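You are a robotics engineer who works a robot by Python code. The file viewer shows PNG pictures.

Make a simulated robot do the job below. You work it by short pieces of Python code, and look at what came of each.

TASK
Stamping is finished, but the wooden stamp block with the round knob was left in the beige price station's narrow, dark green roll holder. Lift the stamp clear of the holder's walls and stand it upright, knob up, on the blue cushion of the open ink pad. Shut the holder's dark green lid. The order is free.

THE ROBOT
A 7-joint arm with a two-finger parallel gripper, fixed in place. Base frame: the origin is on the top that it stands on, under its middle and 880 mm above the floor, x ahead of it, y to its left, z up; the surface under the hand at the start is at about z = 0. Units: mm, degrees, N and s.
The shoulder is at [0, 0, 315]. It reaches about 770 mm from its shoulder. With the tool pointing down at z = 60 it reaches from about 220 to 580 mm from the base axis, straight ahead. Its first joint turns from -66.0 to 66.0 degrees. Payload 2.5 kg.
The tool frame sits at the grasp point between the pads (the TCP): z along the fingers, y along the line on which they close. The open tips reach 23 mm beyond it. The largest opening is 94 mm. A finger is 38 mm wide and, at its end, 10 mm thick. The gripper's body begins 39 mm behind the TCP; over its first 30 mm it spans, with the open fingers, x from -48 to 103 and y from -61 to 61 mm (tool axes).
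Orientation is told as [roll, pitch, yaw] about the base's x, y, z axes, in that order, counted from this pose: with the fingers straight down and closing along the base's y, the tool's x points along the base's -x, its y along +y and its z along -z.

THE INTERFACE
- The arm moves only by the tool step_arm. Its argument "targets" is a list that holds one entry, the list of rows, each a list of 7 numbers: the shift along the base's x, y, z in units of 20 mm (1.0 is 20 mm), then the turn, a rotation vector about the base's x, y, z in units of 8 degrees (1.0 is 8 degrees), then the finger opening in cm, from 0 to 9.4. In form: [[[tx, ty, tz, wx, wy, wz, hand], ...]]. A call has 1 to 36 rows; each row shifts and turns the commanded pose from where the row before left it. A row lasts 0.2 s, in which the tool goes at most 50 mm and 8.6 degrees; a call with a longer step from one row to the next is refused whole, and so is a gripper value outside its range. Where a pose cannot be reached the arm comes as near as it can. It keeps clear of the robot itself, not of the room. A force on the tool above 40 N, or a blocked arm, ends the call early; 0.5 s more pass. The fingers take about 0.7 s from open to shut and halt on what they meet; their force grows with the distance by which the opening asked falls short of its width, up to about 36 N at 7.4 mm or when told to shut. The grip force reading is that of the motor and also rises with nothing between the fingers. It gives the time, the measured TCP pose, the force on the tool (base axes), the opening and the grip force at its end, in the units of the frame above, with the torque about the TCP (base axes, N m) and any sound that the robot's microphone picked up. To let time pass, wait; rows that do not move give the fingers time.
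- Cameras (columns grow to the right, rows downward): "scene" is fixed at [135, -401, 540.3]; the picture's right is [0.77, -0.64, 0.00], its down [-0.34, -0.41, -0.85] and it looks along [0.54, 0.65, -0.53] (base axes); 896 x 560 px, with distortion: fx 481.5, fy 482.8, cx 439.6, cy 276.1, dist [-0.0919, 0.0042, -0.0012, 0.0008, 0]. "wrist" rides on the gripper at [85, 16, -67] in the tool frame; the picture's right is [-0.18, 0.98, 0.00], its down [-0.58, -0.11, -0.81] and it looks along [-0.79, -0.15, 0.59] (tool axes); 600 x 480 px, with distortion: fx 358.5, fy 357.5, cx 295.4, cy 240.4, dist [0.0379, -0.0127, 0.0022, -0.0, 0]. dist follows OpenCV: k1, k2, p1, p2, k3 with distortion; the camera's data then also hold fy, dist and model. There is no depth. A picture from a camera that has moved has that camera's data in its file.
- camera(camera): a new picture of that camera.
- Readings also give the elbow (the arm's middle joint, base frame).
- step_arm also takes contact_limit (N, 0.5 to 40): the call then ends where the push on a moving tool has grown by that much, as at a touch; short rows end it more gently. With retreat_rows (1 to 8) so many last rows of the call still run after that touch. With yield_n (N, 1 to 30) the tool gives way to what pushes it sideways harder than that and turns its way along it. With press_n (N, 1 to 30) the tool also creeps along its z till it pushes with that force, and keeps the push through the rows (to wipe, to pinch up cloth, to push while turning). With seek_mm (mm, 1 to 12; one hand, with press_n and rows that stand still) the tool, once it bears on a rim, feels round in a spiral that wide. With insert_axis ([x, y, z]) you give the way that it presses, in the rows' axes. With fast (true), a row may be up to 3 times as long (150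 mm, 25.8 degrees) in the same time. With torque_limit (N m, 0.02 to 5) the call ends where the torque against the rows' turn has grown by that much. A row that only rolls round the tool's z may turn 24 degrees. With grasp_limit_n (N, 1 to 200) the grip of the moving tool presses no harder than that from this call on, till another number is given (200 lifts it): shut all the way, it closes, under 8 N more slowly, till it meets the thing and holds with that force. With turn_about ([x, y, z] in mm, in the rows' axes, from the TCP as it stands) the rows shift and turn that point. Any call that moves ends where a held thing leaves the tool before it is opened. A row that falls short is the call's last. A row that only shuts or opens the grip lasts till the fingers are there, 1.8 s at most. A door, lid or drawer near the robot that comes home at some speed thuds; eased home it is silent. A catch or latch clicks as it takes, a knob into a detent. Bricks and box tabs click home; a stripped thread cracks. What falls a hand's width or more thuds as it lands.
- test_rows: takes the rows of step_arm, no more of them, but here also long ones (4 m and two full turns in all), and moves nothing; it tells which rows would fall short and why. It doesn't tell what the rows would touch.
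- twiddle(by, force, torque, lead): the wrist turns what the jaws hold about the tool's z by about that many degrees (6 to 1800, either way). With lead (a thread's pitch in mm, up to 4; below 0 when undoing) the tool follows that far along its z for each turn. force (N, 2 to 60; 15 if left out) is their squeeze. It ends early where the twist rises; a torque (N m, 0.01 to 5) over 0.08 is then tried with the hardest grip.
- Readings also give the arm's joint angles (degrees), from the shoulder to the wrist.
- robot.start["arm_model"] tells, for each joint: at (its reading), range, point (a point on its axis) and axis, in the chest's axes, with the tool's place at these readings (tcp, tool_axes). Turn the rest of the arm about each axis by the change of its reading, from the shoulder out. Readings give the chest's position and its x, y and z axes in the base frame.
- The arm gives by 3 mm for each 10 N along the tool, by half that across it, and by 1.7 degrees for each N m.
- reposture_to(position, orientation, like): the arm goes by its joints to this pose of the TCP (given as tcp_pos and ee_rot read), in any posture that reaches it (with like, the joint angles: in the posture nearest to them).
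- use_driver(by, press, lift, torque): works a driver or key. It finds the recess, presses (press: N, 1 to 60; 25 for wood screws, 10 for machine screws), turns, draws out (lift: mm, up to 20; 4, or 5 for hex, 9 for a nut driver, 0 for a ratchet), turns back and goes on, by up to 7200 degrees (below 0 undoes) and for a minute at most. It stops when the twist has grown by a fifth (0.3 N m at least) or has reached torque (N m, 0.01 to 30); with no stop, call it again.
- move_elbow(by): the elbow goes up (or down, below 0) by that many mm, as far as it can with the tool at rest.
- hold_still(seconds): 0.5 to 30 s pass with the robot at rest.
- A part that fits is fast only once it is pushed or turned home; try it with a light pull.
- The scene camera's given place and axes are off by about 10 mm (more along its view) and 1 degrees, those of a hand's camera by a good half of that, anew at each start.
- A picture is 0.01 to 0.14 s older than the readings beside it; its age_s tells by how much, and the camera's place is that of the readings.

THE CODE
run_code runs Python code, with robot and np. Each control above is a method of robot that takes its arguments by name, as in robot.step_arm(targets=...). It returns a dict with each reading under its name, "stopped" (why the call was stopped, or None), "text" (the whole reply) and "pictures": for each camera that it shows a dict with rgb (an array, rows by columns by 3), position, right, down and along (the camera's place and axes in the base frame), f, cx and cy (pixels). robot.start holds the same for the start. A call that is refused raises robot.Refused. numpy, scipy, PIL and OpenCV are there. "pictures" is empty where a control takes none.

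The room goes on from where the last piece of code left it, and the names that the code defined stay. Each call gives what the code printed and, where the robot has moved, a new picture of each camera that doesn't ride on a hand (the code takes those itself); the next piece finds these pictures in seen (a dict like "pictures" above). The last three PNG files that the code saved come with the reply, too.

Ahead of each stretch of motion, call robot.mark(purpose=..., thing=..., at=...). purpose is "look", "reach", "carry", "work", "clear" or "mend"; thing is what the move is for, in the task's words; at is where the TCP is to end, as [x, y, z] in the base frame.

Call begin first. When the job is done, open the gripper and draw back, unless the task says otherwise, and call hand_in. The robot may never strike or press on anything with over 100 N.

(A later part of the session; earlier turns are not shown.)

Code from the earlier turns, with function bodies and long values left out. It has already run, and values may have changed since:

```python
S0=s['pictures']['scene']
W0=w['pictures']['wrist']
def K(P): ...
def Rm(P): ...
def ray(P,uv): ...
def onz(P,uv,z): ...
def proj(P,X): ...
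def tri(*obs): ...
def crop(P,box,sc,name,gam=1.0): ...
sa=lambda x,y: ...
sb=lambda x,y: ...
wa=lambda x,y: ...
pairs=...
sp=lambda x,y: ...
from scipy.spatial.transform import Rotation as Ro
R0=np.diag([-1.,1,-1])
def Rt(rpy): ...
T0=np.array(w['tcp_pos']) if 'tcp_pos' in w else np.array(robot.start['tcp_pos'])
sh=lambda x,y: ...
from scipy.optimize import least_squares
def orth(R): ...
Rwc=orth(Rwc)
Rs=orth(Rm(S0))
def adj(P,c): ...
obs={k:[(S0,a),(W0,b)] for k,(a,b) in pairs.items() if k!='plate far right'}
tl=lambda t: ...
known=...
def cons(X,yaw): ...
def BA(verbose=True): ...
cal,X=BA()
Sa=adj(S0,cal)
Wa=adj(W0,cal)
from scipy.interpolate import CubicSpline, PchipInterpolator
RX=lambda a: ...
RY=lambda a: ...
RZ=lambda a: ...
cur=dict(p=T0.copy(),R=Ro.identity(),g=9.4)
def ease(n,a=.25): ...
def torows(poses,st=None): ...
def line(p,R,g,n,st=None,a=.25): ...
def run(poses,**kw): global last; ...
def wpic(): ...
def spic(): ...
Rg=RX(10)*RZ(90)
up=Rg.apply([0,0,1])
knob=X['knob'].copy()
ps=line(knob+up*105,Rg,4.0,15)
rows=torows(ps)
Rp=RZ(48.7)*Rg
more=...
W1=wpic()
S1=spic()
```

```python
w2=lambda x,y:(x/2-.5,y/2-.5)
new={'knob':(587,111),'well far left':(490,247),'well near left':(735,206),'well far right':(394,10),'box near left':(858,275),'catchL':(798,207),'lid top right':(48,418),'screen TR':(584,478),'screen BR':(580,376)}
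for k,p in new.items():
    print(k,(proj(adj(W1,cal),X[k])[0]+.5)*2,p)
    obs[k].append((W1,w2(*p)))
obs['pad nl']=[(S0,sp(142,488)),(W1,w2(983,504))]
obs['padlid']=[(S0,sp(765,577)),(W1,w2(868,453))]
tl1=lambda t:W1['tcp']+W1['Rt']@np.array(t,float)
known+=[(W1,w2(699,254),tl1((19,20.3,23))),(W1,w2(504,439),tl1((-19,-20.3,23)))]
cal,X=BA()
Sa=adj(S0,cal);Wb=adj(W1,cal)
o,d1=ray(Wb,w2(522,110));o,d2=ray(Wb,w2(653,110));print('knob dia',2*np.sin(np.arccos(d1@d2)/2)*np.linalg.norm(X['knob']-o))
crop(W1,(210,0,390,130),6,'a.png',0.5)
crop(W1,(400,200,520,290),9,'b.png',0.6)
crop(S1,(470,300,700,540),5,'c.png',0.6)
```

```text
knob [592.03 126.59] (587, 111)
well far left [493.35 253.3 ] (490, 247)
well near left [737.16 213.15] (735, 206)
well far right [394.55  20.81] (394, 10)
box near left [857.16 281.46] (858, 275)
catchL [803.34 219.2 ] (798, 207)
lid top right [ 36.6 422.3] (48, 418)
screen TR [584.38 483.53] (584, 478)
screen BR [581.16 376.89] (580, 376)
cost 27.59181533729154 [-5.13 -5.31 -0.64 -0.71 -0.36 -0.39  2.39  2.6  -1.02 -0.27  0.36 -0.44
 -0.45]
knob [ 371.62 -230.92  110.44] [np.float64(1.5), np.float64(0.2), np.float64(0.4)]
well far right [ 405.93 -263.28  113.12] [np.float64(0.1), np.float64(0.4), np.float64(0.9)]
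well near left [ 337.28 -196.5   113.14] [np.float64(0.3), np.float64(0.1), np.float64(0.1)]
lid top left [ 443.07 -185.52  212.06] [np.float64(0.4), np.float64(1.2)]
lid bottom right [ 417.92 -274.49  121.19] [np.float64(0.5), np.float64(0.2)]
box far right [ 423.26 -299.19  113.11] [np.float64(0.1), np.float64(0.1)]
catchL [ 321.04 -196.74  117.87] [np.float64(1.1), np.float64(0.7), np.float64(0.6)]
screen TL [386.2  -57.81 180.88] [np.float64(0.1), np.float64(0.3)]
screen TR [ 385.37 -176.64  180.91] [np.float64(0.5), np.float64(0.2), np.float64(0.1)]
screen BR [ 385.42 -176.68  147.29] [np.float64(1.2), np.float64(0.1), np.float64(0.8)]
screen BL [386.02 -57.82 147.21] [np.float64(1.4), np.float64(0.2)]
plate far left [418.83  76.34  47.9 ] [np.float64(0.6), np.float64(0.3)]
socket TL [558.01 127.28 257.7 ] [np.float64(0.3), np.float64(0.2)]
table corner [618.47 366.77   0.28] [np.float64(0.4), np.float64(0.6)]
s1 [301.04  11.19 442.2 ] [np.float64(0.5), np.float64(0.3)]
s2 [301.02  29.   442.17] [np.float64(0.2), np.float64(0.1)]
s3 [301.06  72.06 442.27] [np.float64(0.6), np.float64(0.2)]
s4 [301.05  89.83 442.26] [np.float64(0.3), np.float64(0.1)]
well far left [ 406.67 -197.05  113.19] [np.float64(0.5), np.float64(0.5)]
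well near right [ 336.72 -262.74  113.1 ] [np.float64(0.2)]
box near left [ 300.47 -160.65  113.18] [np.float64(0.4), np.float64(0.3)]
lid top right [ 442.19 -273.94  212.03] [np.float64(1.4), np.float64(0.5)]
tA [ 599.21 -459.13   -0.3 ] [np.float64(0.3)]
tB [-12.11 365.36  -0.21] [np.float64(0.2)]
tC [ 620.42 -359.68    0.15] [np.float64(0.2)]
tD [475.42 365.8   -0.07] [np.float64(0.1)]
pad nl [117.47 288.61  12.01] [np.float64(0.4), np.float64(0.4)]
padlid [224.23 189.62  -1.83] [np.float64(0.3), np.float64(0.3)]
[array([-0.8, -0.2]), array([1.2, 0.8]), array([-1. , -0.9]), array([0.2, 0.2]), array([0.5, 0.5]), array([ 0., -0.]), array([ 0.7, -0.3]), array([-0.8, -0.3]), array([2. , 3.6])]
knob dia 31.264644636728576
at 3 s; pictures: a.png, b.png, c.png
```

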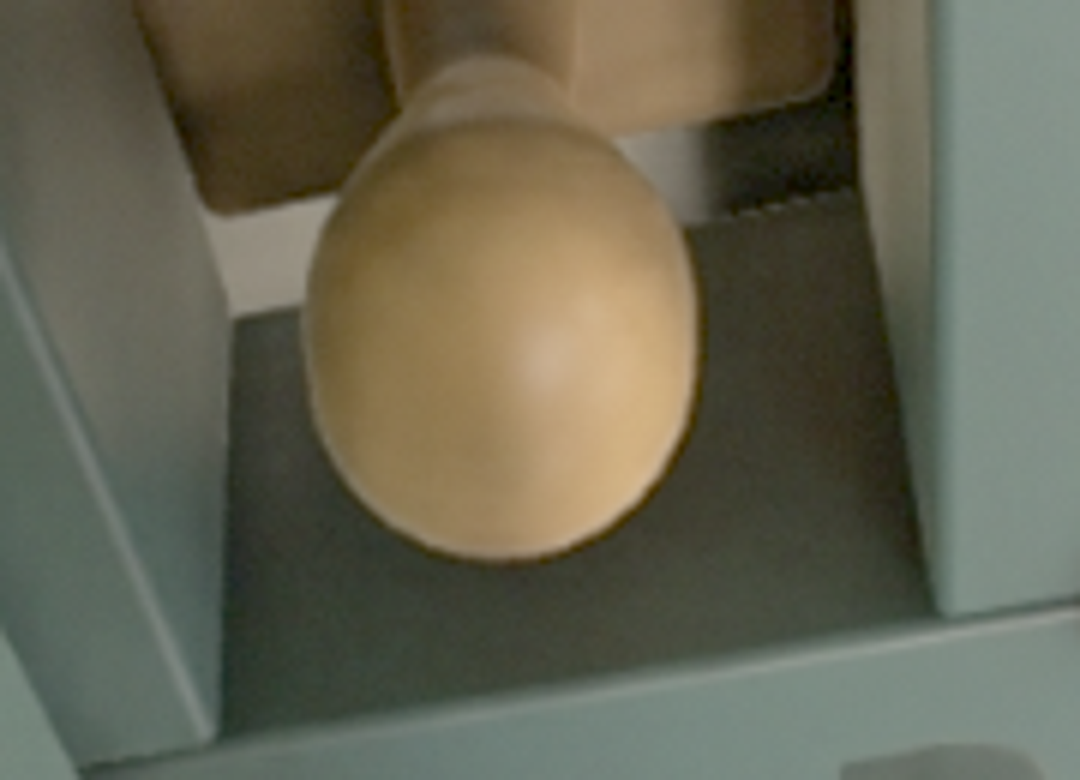

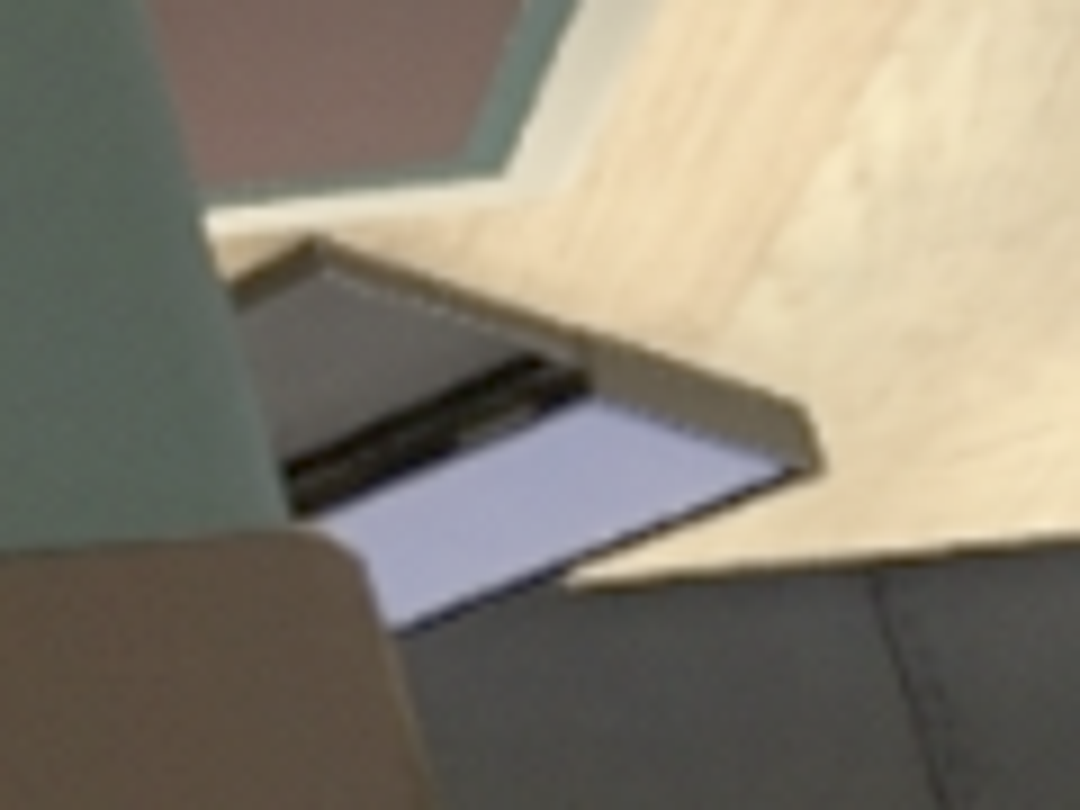

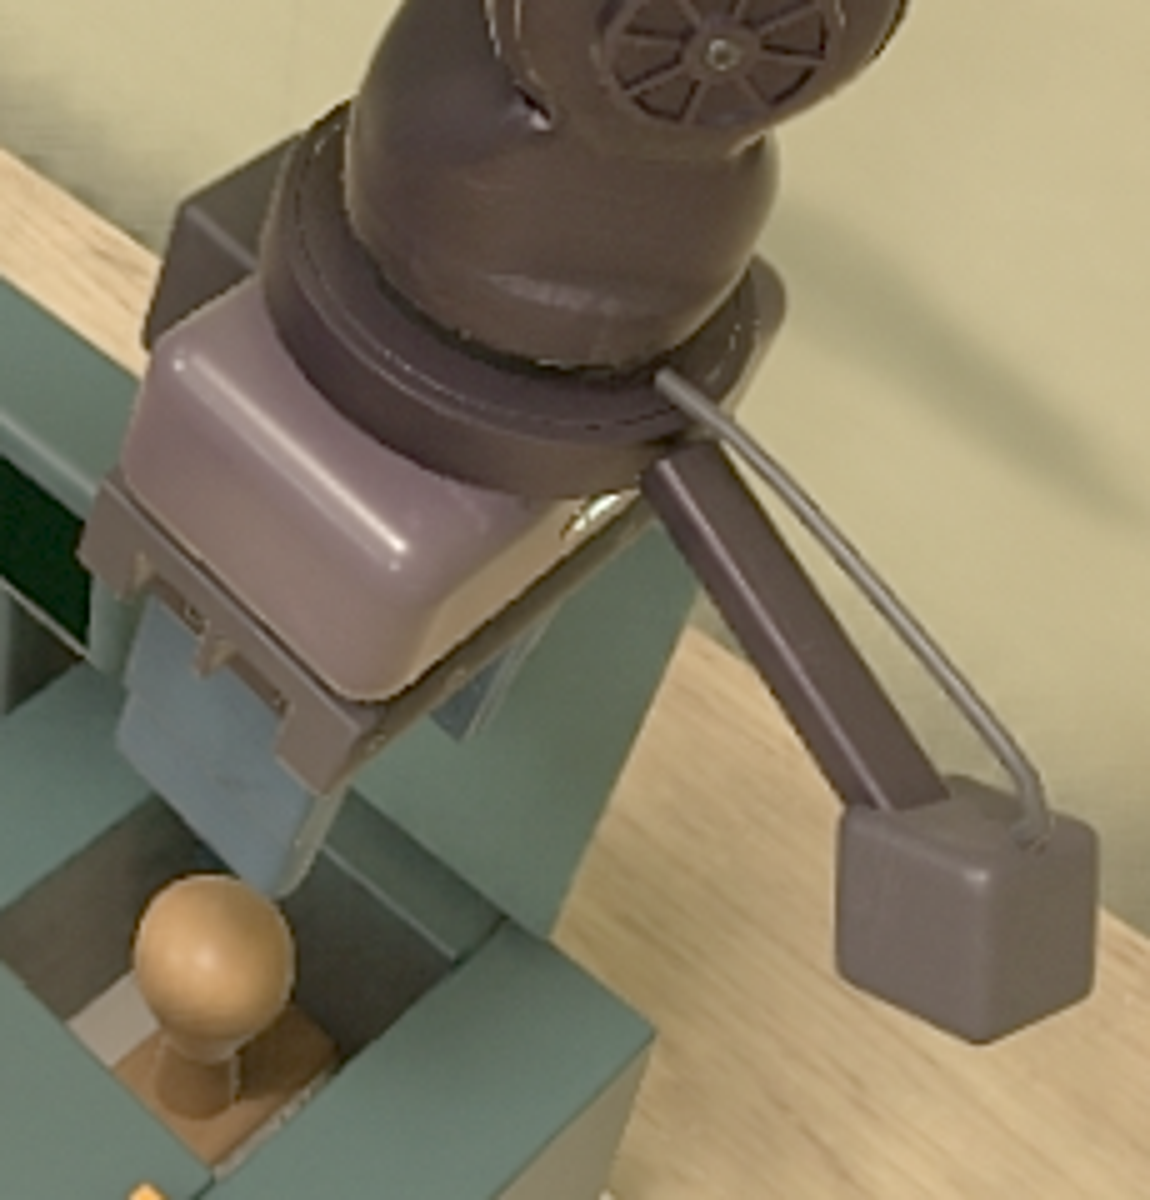

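```python
knob=np.array([371.6,-230.4,111.])
for z in (60,64,68): print(z,[onz(Wb,(210+x/6-.5,y/6-.5),z) for x,y in [(207,222),(838,92)]],[onz(Sa,sb(*p),z) for p in [(828,538),(672,678),(555,558)]])
G=knob+up*12+[-.3,0,1.0]
run(line(G,Rg,4.0,9,a=.4))
W2=wpic(); S2=spic()
crop(W2,(0,0,600,480),2,'w2.png',0.7)
print((proj(adj(W2,cal),knob)+.5)*2)
```

```text
60 [array([ 403.61, -212.75,   60.  ]), array([ 340.98, -212.39,   60.  ])] [array([ 404.05, -242.61,   60.  ]), array([ 363.05, -242.66,   60.  ]), array([ 363.99, -213.07,   60.  ])]
64 [array([ 402.65, -215.29,   64.  ]), array([ 341.23, -214.94,   64.  ])] [array([ 401.76, -243.98,   64.  ]), array([ 361.1 , -244.03,   64.  ]), array([ 362.03, -214.68,   64.  ])]
68 [array([ 401.7 , -217.83,   68.  ]), array([ 341.49, -217.48,   68.  ])] [array([ 399.48, -245.34,   68.  ]), array([ 359.16, -245.39,   68.  ]), array([ 360.08, -216.29,   68.  ])]
time_s: 5.5
tcp_pos: [371.4, -231.7, 123.3]
ee_rot: [-0.1, -10.2, 90.1]
ft_force: [0.3, 0.3, 0.3]
moment: [-0.01, -0.04, 0.0]
width: 39.7
grip_force: 0.1
joint angles: [34.2, 47.0, -1.4, 92.3, 12.6, 47.4, -134.4]
elbow: [196.6, -134.4, 499.8]
joints allow a turn about the tool's z of: [340.0, -70.0]
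chest position: [1.8, -0.1, 313.9]
chest axes: [[1.0, 0.0, 0.0], [0.0, 1.0, 0.0], [0.0, 0.0, 1.0]]
cmd [ 371.3  -232.48  123.82] [  0. -10.  90.]
[[586.59 405.86]]
at 6 s; pictures: scene, w2.png
```

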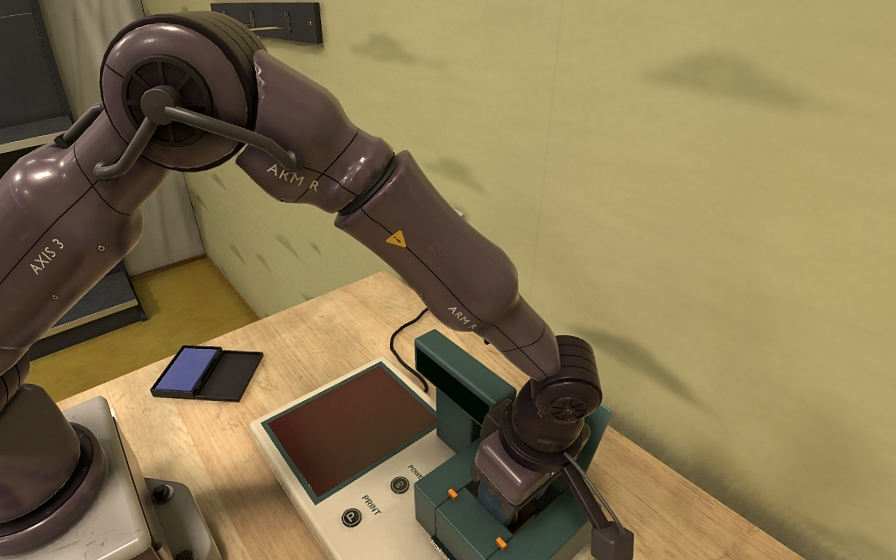

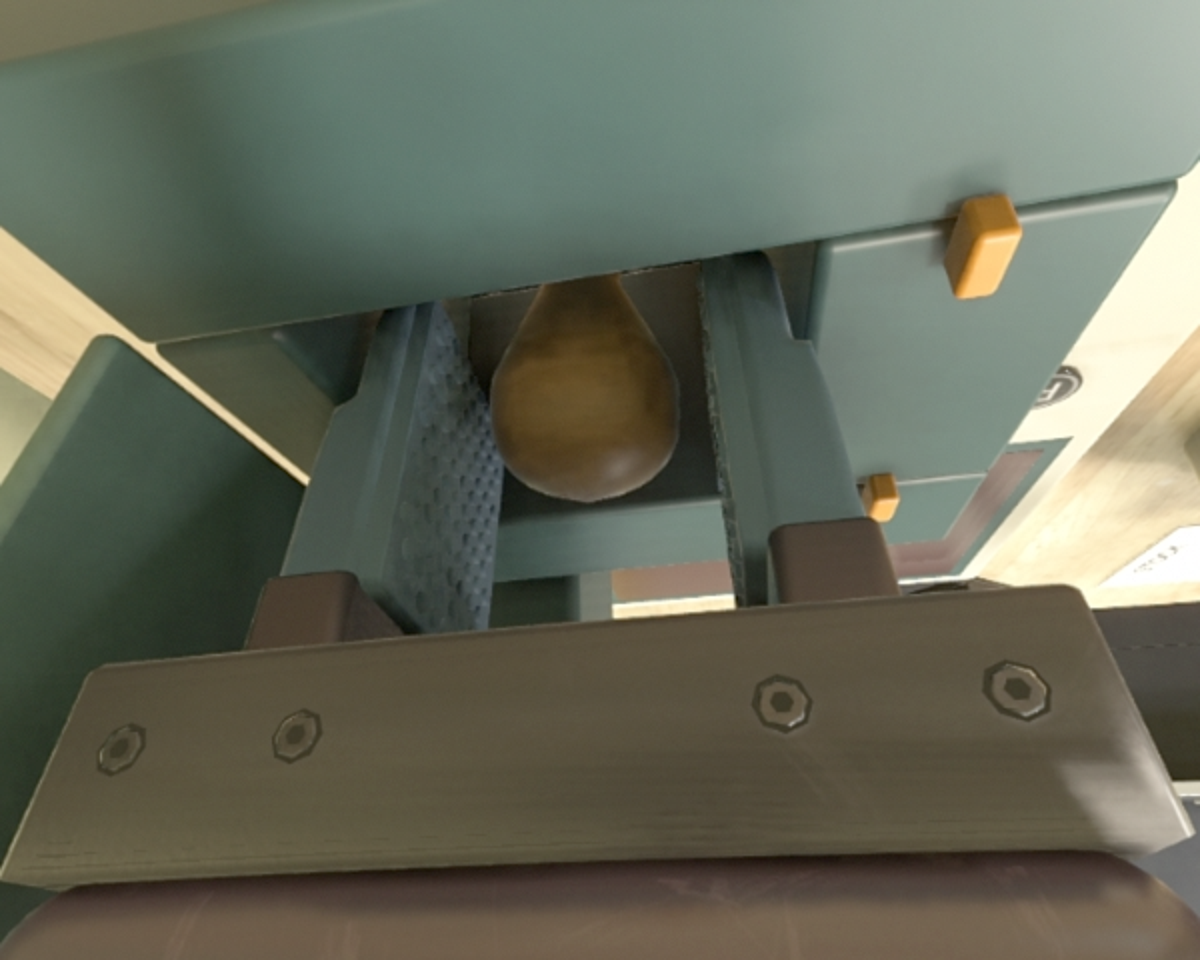

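```python
run([(cur['p'],Rg,0.0)],grasp_limit_n=25)
W3=wpic(); crop(W3,(0,0,600,480),2,'w3.png',0.7)
Sa=adj(S0,cal)
for z in (9,12):
    C=np.array([onz(Sa,sp(*p),z) for p in [(372,176),(641,189),(440,508),(141,488)]]); print(C,C.mean(0))
    d=C[0]-C[3]+C[1]-C[2]; e=C[1]-C[0]+C[2]-C[3]; print(np.degrees(np.arctan2(d[1],d[0])),np.degrees(np.arctan2(e[1],e[0]))+90,np.linalg.norm(d)/2,np.linalg.norm(e)/2)
print('floor of well',[onz(Wb,(210+x/6-.5,y/6-.5),z) for z in (42,45,48) for x,y in [(232,318)]])
```

```text
time_s: 6.7
tcp_pos: [371.6, -231.9, 122.2]
ee_rot: [-0.1, -10.2, 90.1]
ft_force: [0.0, 0.2, -0.5]
mean force: [-0.06, 0.06, 0.33]
moment: [0.04, 0.0, 0.0]
width: 30.0
grip_force: 20.6
joint angles: [34.3, 47.1, -1.4, 92.1, 12.6, 47.4, -134.4]
elbow: [194.5, -136.0, 497.9]
joints allow a turn about the tool's z of: [340.0, -70.0]
chest position: [1.8, -0.1, 313.9]
chest axes: [[1.0, 0.0, 0.0], [0.0, 1.0, 0.0], [0.0, 0.0, 1.0]]
cmd [ 371.3  -232.48  123.82] [  0. -10.  90.]
[[192.69 375.13   9.  ]
 [245.81 325.9    9.  ]
 [171.34 243.73   9.  ]
 [117.52 293.55   9.  ]] [181.84 309.58   9.  ]
47.57916836691504 47.19487418041025 110.90899387985819 72.885172520281
[[192.33 370.71  12.  ]
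 [245.15 321.76  12.  ]
 [171.11 240.06  12.  ]
 [117.59 289.6   12.  ]] [181.54 305.53  12.  ]
47.57916836691504 47.19487418041024 110.28198945020675 72.473129056289
floor of well [array([ 408.71, -189.98,   42.  ]), array([ 407.99, -192.04,   45.  ]), array([ 407.26, -194.09,   48.  ])]
at 7 s; pictures: scene, w3.png
```

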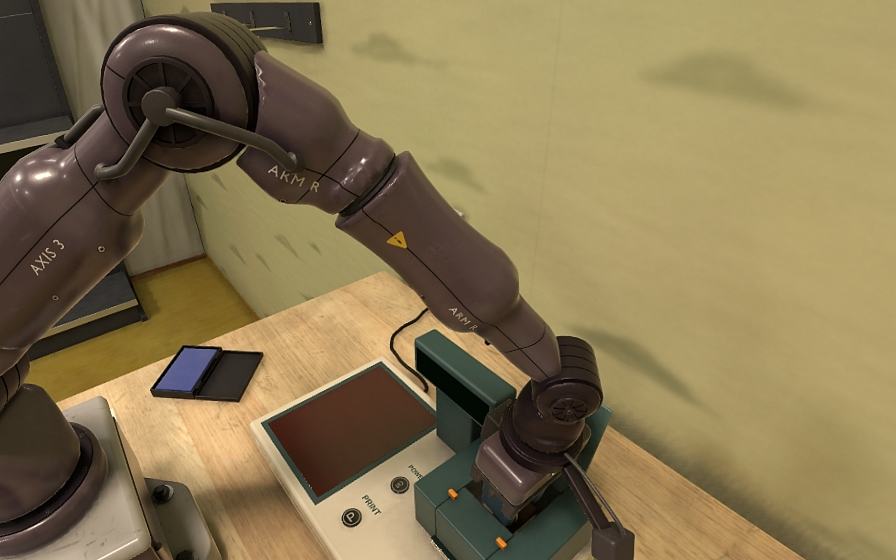

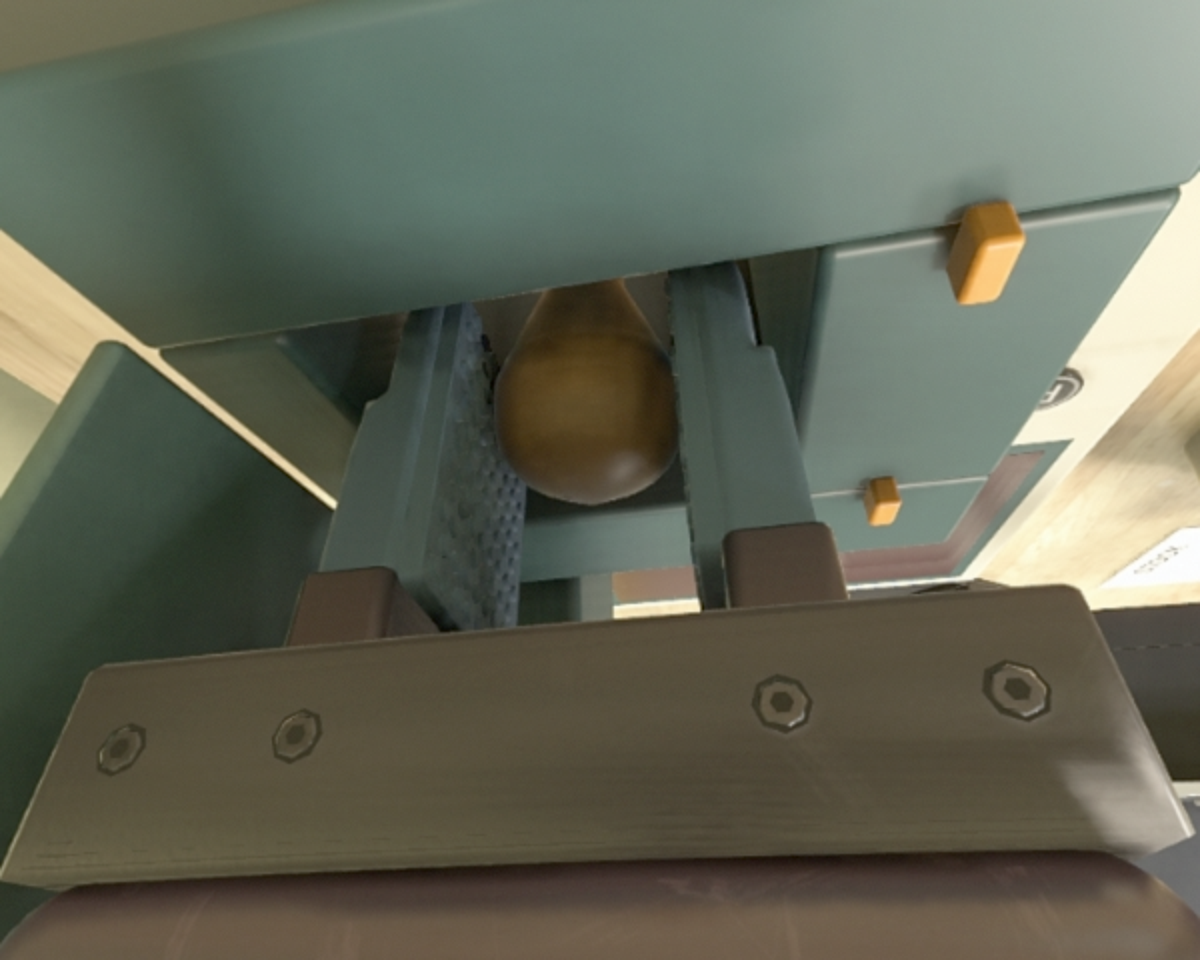

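```python
def path(pts,n,a=.25,times=None):
    pts=np.array(pts,float); t=np.r_[0,np.cumsum(np.linalg.norm(np.diff(pts[:,:3],axis=0),axis=1))] if times is None else np.array(times,float)
    return PchipInterpolator(t/t[-1],pts)(ease(n,a))
tcp_g=np.array(last['tcp_pos']); off=knob-tcp_g
Rp=RZ(47.4)*Rg
pl=np.array([181.5,305.5,0])-RZ(47.4).apply(off); pl[2]=83
p0=cur['p']
Q=path([[*p0,0],[p0[0],p0[1],205,0],[348,-218,246,2],[322,-145,258,9],[300,20,240,24],[250,190,195,39],[pl[0]+6,pl[1]-9,135,47],[pl[0],pl[1],110,47.4]],26,a=.12,times=[0,1.15,1.6,2.05,2.85,3.7,4.5,4.85])
ps=[(q[:3],RZ(q[3])*Rg,0.0) for q in Q]
def boxd(P,lo,hi): return np.linalg.norm(np.maximum(0,np.maximum(np.array(lo)-P,P-np.array(hi))),axis=-1).min()
blk=np.array([[x,y,z] for x in (-31,31) for y in (-14,18) for z in (-73,-58)])
dmin=min(boxd(q[:3]+RZ(q[3]).apply(blk),[385,-182,48],[420,-52,190]) for q in Q)
rows=np.array(torows(ps)); tx=robot.test_rows(targets=[rows.tolist()])['text']
print(Q.round(0),dmin,np.linalg.norm(rows[:,:3],axis=1)*20,tx)
if dmin>15 and 'every row' in tx:
    robot.mark(purpose='carry',thing='wooden stamp block to the blue cushion of the ink pad',at=[float(v) for v in pl.round(1)])
    run(ps)
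    W4=wpic(); S4=spic(); crop(W4,(0,0,600,480),2,'w4.png',0.7); crop(S4,(110,250,290,420),6,'s4.png',0.7)
```

```text
[[ 371. -232.  126.    0.]
 [ 371. -232.  132.    0.]
 [ 371. -232.  142.    0.]
 [ 371. -232.  157.    0.]
 [ 371. -232.  172.    0.]
 [ 371. -232.  188.    0.]
 [ 371. -232.  205.    0.]
 [ 363. -229.  227.    1.]
 [ 349. -219.  245.    2.]
 [ 336. -195.  253.    4.]
 [ 324. -154.  258.    8.]
 [ 317. -114.  257.   12.]
 [ 311.  -70.  253.   16.]
 [ 307.  -25.  247.   20.]
 [ 300.   20.  240.   24.]
 [ 290.   64.  232.   28.]
 [ 278.  109.  221.   32.]
 [ 264.  152.  208.   36.]
 [ 250.  189.  195.   39.]
 [ 233.  224.  181.   42.]
 [ 213.  258.  164.   44.]
 [ 196.  284.  148.   46.]
 [ 187.  297.  132.   47.]
 [ 184.  303.  120.   47.]
 [ 183.  304.  112.   47.]
 [ 183.  304.  110.   47.]] 18.976148904842457 [ 1.92  5.97 10.64 14.37 15.4  16.25 16.92 23.19 24.85 28.65 42.94 40.77
 44.35 46.15 45.43 46.16 47.97 46.65 42.16 41.39 42.07 35.37 22.68 13.87
  7.47  2.4 ] every row is in reach
time_s: 12.4
tcp_pos: [183.3, 304.7, 109.7]
ee_rot: [-0.3, -9.9, 137.3]
ft_force: [0.2, 0.4, -1.0]
moment: [0.01, -0.01, -0.03]
width: 30.0
grip_force: 20.9
joint angles: [-38.3, 38.2, 18.7, 118.9, -3.9, 23.3, -80.6]
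elbow: [156.2, 136.6, 533.6]
joints allow a turn about the tool's z of: [280.0, -140.0]
chest position: [1.8, -0.1, 313.9]
chest axes: [[1.0, 0.0, 0.0], [0.0, 1.0, 0.0], [0.0, 0.0, 1.0]]
cmd [182.6  304.48 110.  ] [  0.  -10.  137.4]
at 12 s; pictures: scene, w4.png, s4.png
```

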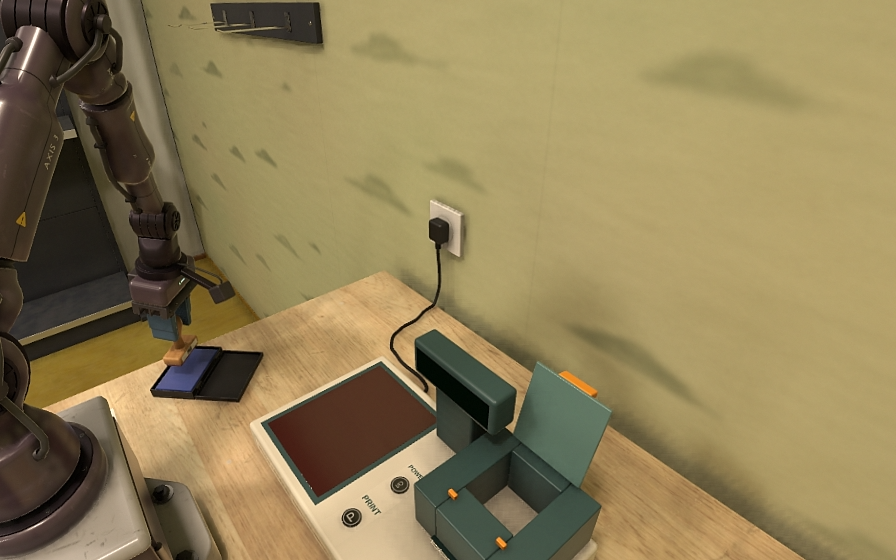

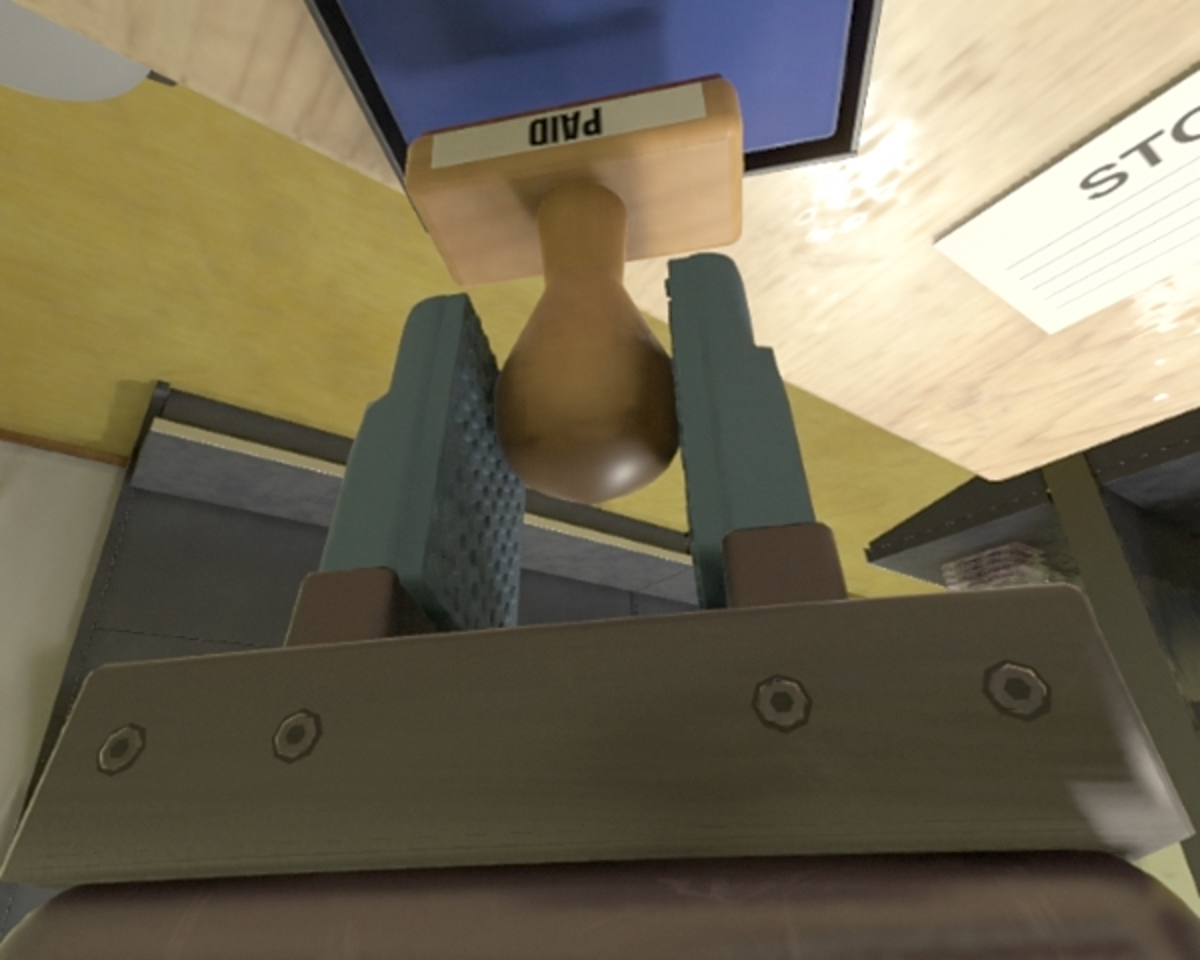

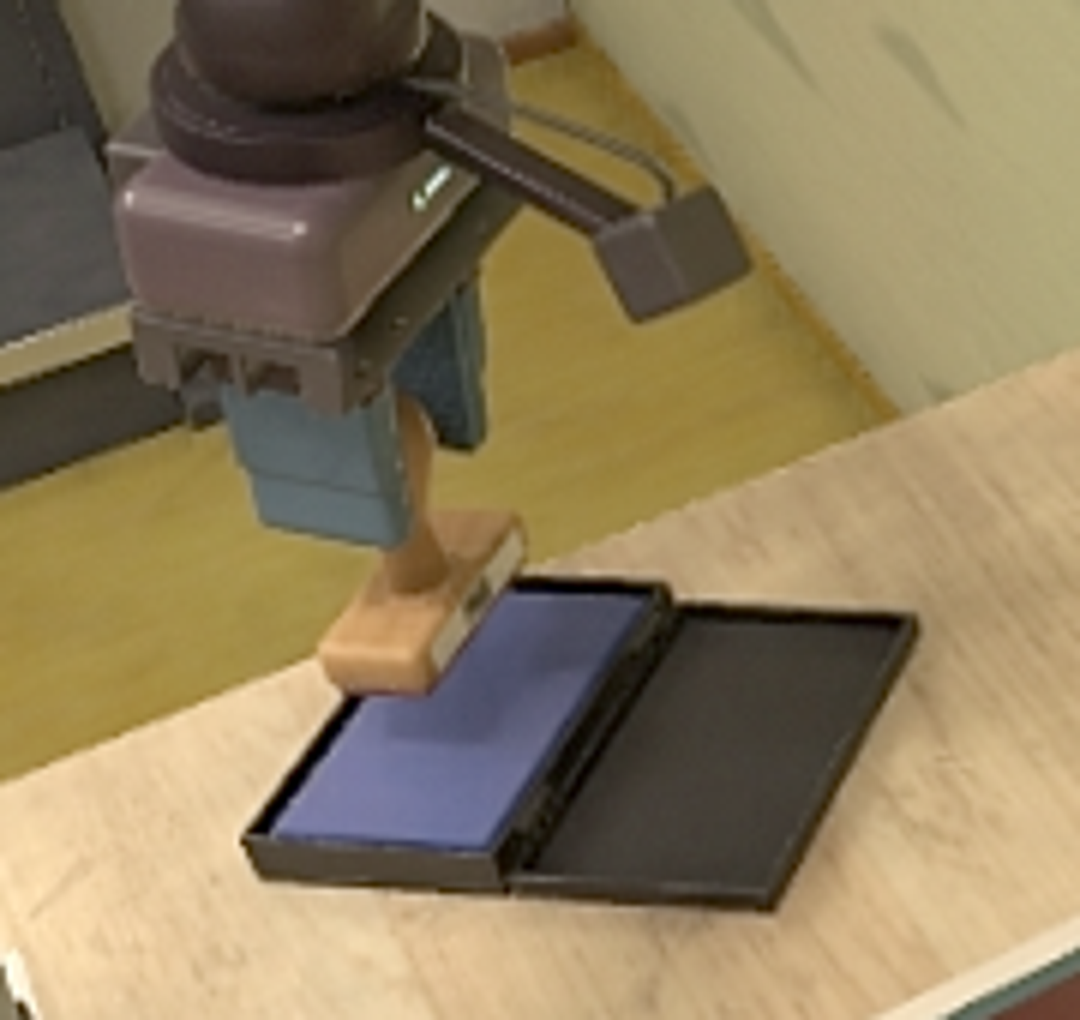

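```python
Wd=adj(W4,cal)
c,e=tri((Sa,sp(141,488)),(Wd,w2(858,155))); print(c,e)
print([onz(Wd,w2(*p),12) for p in [(858,155),(884,0),(303,0),(425,232)]])
print('block top',[onz(Wd,w2(*p),63.5-122.2+109.7) for p in [(405,178),(742,118),(742,243),(458,287)]])
if np.linalg.norm(c[:2]-[117.6,289.6])<7:
    p=cur['p']; zs=[105,100,95,91,88,86,84,82,80,78]
    run([([p[0],p[1],z],Rp,0.0) for z in zs],contact_limit=2.5)
    W5=wpic(); S5=spic(); crop(W5,(0,0,600,480),2,'w5.png',0.7); crop(S5,(110,250,290,420),6,'s5.png',0.7)
```

```text
[118.  281.6  17.5] [0.6, 0.6]
[array([113.95, 283.27,  12.  ]), array([140.87, 258.32,  12.  ]), array([234.47, 324.43,  12.  ]), array([190.43, 365.77,  12.  ])]
block top [array([212.35, 319.39,  51.  ]), array([170.3 , 275.15,  51.  ]), array([148.96, 295.08,  51.  ]), array([191.35, 339.93,  51.  ])]
at 12 s; pictures: none, as the robot has not moved
```

```python
p=cur['p'].copy()
seq=[(-2,106),(-4.3,102),(-5.6,97.5),(-6,93),(-6,90),(-6,88),(-6,86),(-6,84),(-6,82),(-6,80),(-6,78)]
run([([p[0],p[1]+dy,z],Rp,0.0) for dy,z in seq],contact_limit=2.5)
W5=wpic(); S5=spic(); crop(W5,(0,0,600,480),2,'w5.png',0.7); crop(S5,(110,250,290,420),6,'s5.png',0.7)
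```

```text
time_s: 14.5
tcp_pos: [182.0, 298.7, 86.1]
ee_rot: [-0.3, -10.0, 137.3]
ft_force: [-0.3, 0.9, 0.1]
moment: [0.05, 0.02, 0.03]
width: 30.0
grip_force: 21.0
joint angles: [-38.4, 41.8, 17.6, 119.4, -5.1, 19.3, -80.8]
elbow: [168.1, 143.7, 520.0]
joints allow a turn about the tool's z of: [290.0, -140.0]
chest position: [1.8, -0.1, 313.9]
chest axes: [[1.0, 0.0, 0.0], [0.0, 1.0, 0.0], [0.0, 0.0, 1.0]]
stopped in row 8: the force on the tool changed by as much as was asked; the commanded pose now lies on the row's line, as far along as the tool got
cmd [182.  298.7  86.1] [ -0.3 -10.  137.3]
at 15 s; pictures: scene, w5.png, s5.png
```

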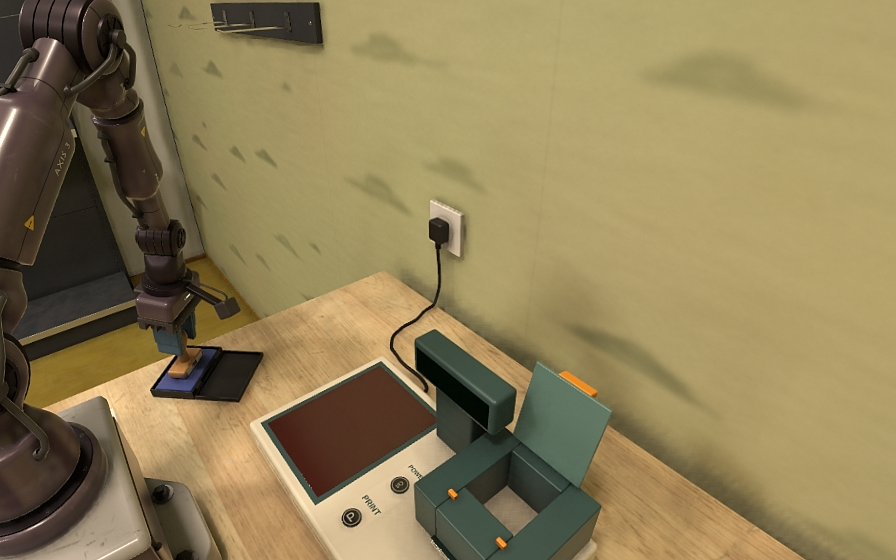

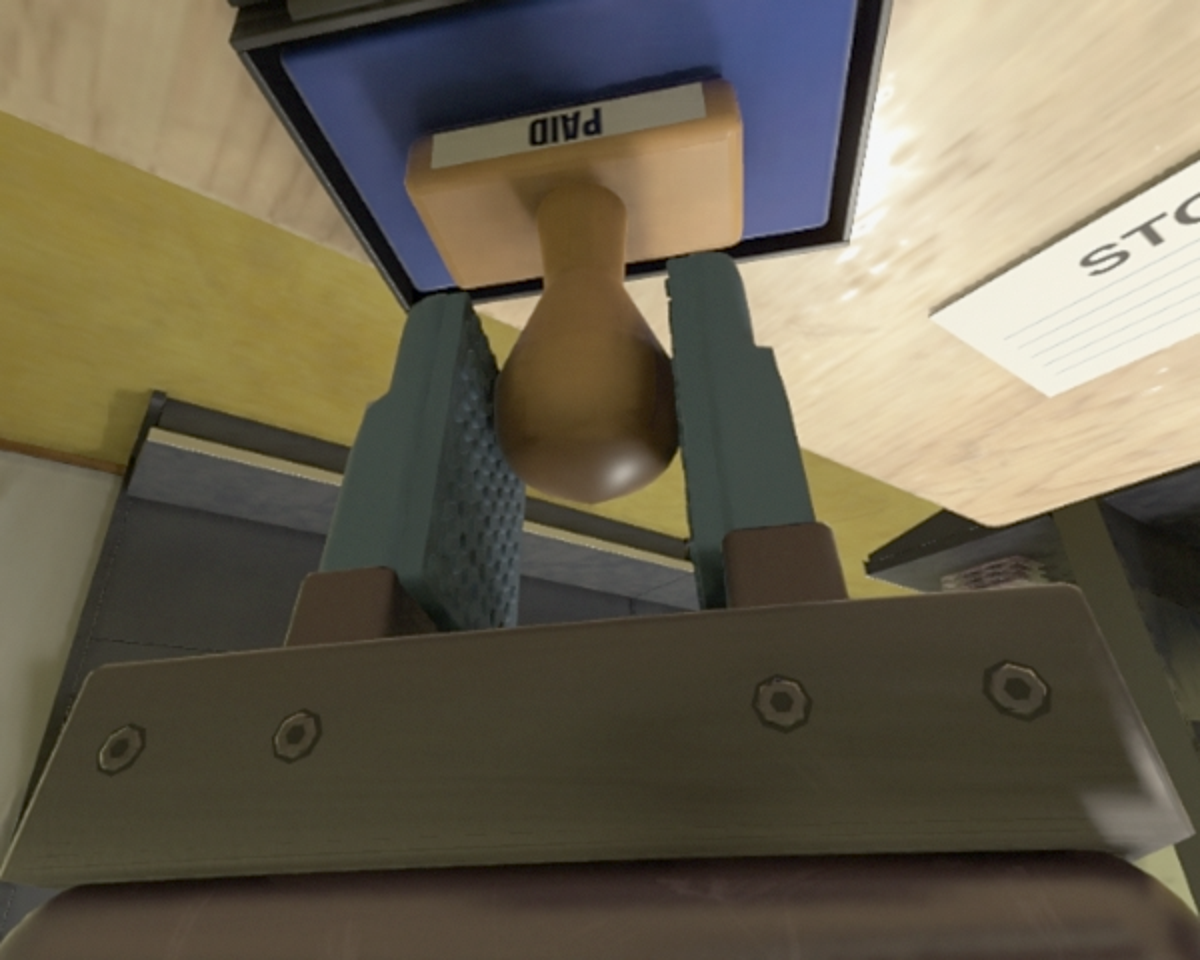

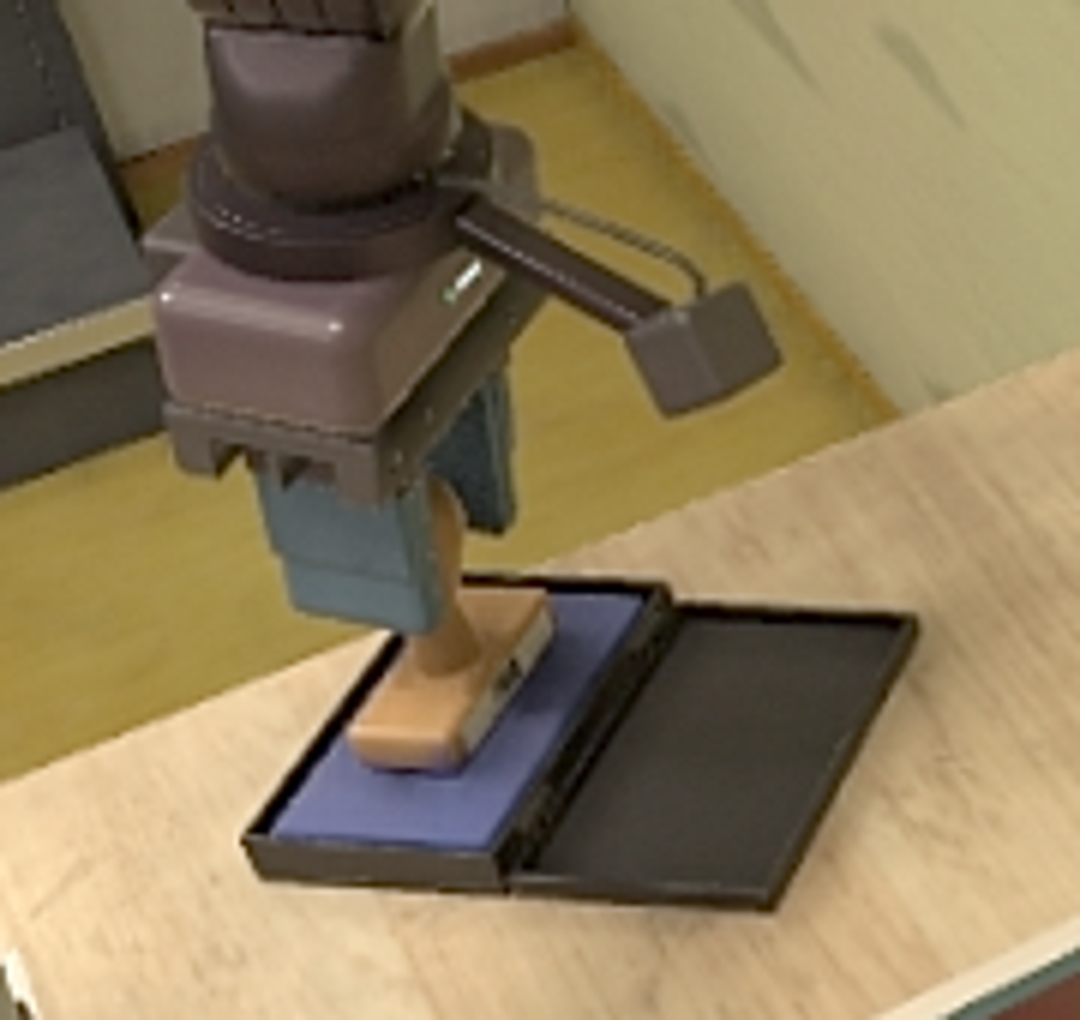

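```python
def ony(P,uv,y):
    o,d=ray(P,uv); return o+d*(y-o[1])/d[1]
Wc=adj(W2,cal); Wa=adj(W0,cal)
print('lid bottom',[ony(Wc,w2(*p),-274.5) for p in [(93,339),(122,338),(0,497),(0,560)]])
print('lid top',[ony(Wb,w2(*p),-274.5) for p in [(29,410),(47,422),(283,0),(303,0)]])
print('catchR',tri((Wc,w2(990,247)),(Sa,sb(608,730))),[ony(Wc,w2(*p),-268) for p in [(964,198),(1005,196),(1021,232),(978,238)]])
print('box',[onz(Wc,w2(*p),113) for p in [(157,345),(1178,180),(820,243),(277,328)]])
print('tab',[ony(Wb,w2(*p),-250) for p in [(104,461),(95,478),(113,495)]])
print('tab',tri((Sa,sa(700,243)),(Wa,wa(312,990))),tri((Sa,sa(830,327)),(Wa,wa(158,1010))),tri((Sa,sa(677,257)),(Wa,wa(283,955))))
crop(W1,(0,170,170,300),7,'a.png',0.6)
crop(W2,(0,130,170,300),6,'b.png',0.6)
crop(S4,(520,350,630,440),10,'c.png',0.7)
```

```text
lid bottom [array([ 419.57, -274.5 ,  122.15]), array([ 415.8 , -274.5 ,  122.68]), array([ 424.12, -274.5 ,  141.23]), array([ 421.38, -274.5 ,  148.29])]
lid top [array([ 444.94, -274.5 ,  210.67]), array([ 441.26, -274.5 ,  213.17]), array([ 421.56, -274.5 ,  123.32]), array([ 417.28, -274.5 ,  124.81])]
catchR (array([ 321. , -262.4,  118.6]), [0.2, 0.2]) [array([ 324.31, -268.  ,  116.22]), array([ 320.58, -268.  ,  116.9 ]), array([ 320.45, -268.  ,  121.92]), array([ 324.36, -268.  ,  121.79])]
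box [array([ 424.05, -262.15,  113.  ]), array([ 300.76, -261.95,  113.  ]), array([ 337.54, -261.44,  113.  ]), array([ 406.85, -261.84,  113.  ])]
tab [array([ 457.05, -250.  ,  204.3 ]), array([ 457.78, -250.  ,  207.55]), array([ 453.16, -250.  ,  211.41])]
tab (array([ 455.5, -212. ,  211.3]), [0.8, 0.8]) (array([ 457.6, -249.7,  208.6]), [0.4, 0.4]) (array([ 446.7, -211.4,  210.9]), [0.2, 0.2])
at 15 s; pictures: a.png, b.png, c.png
```

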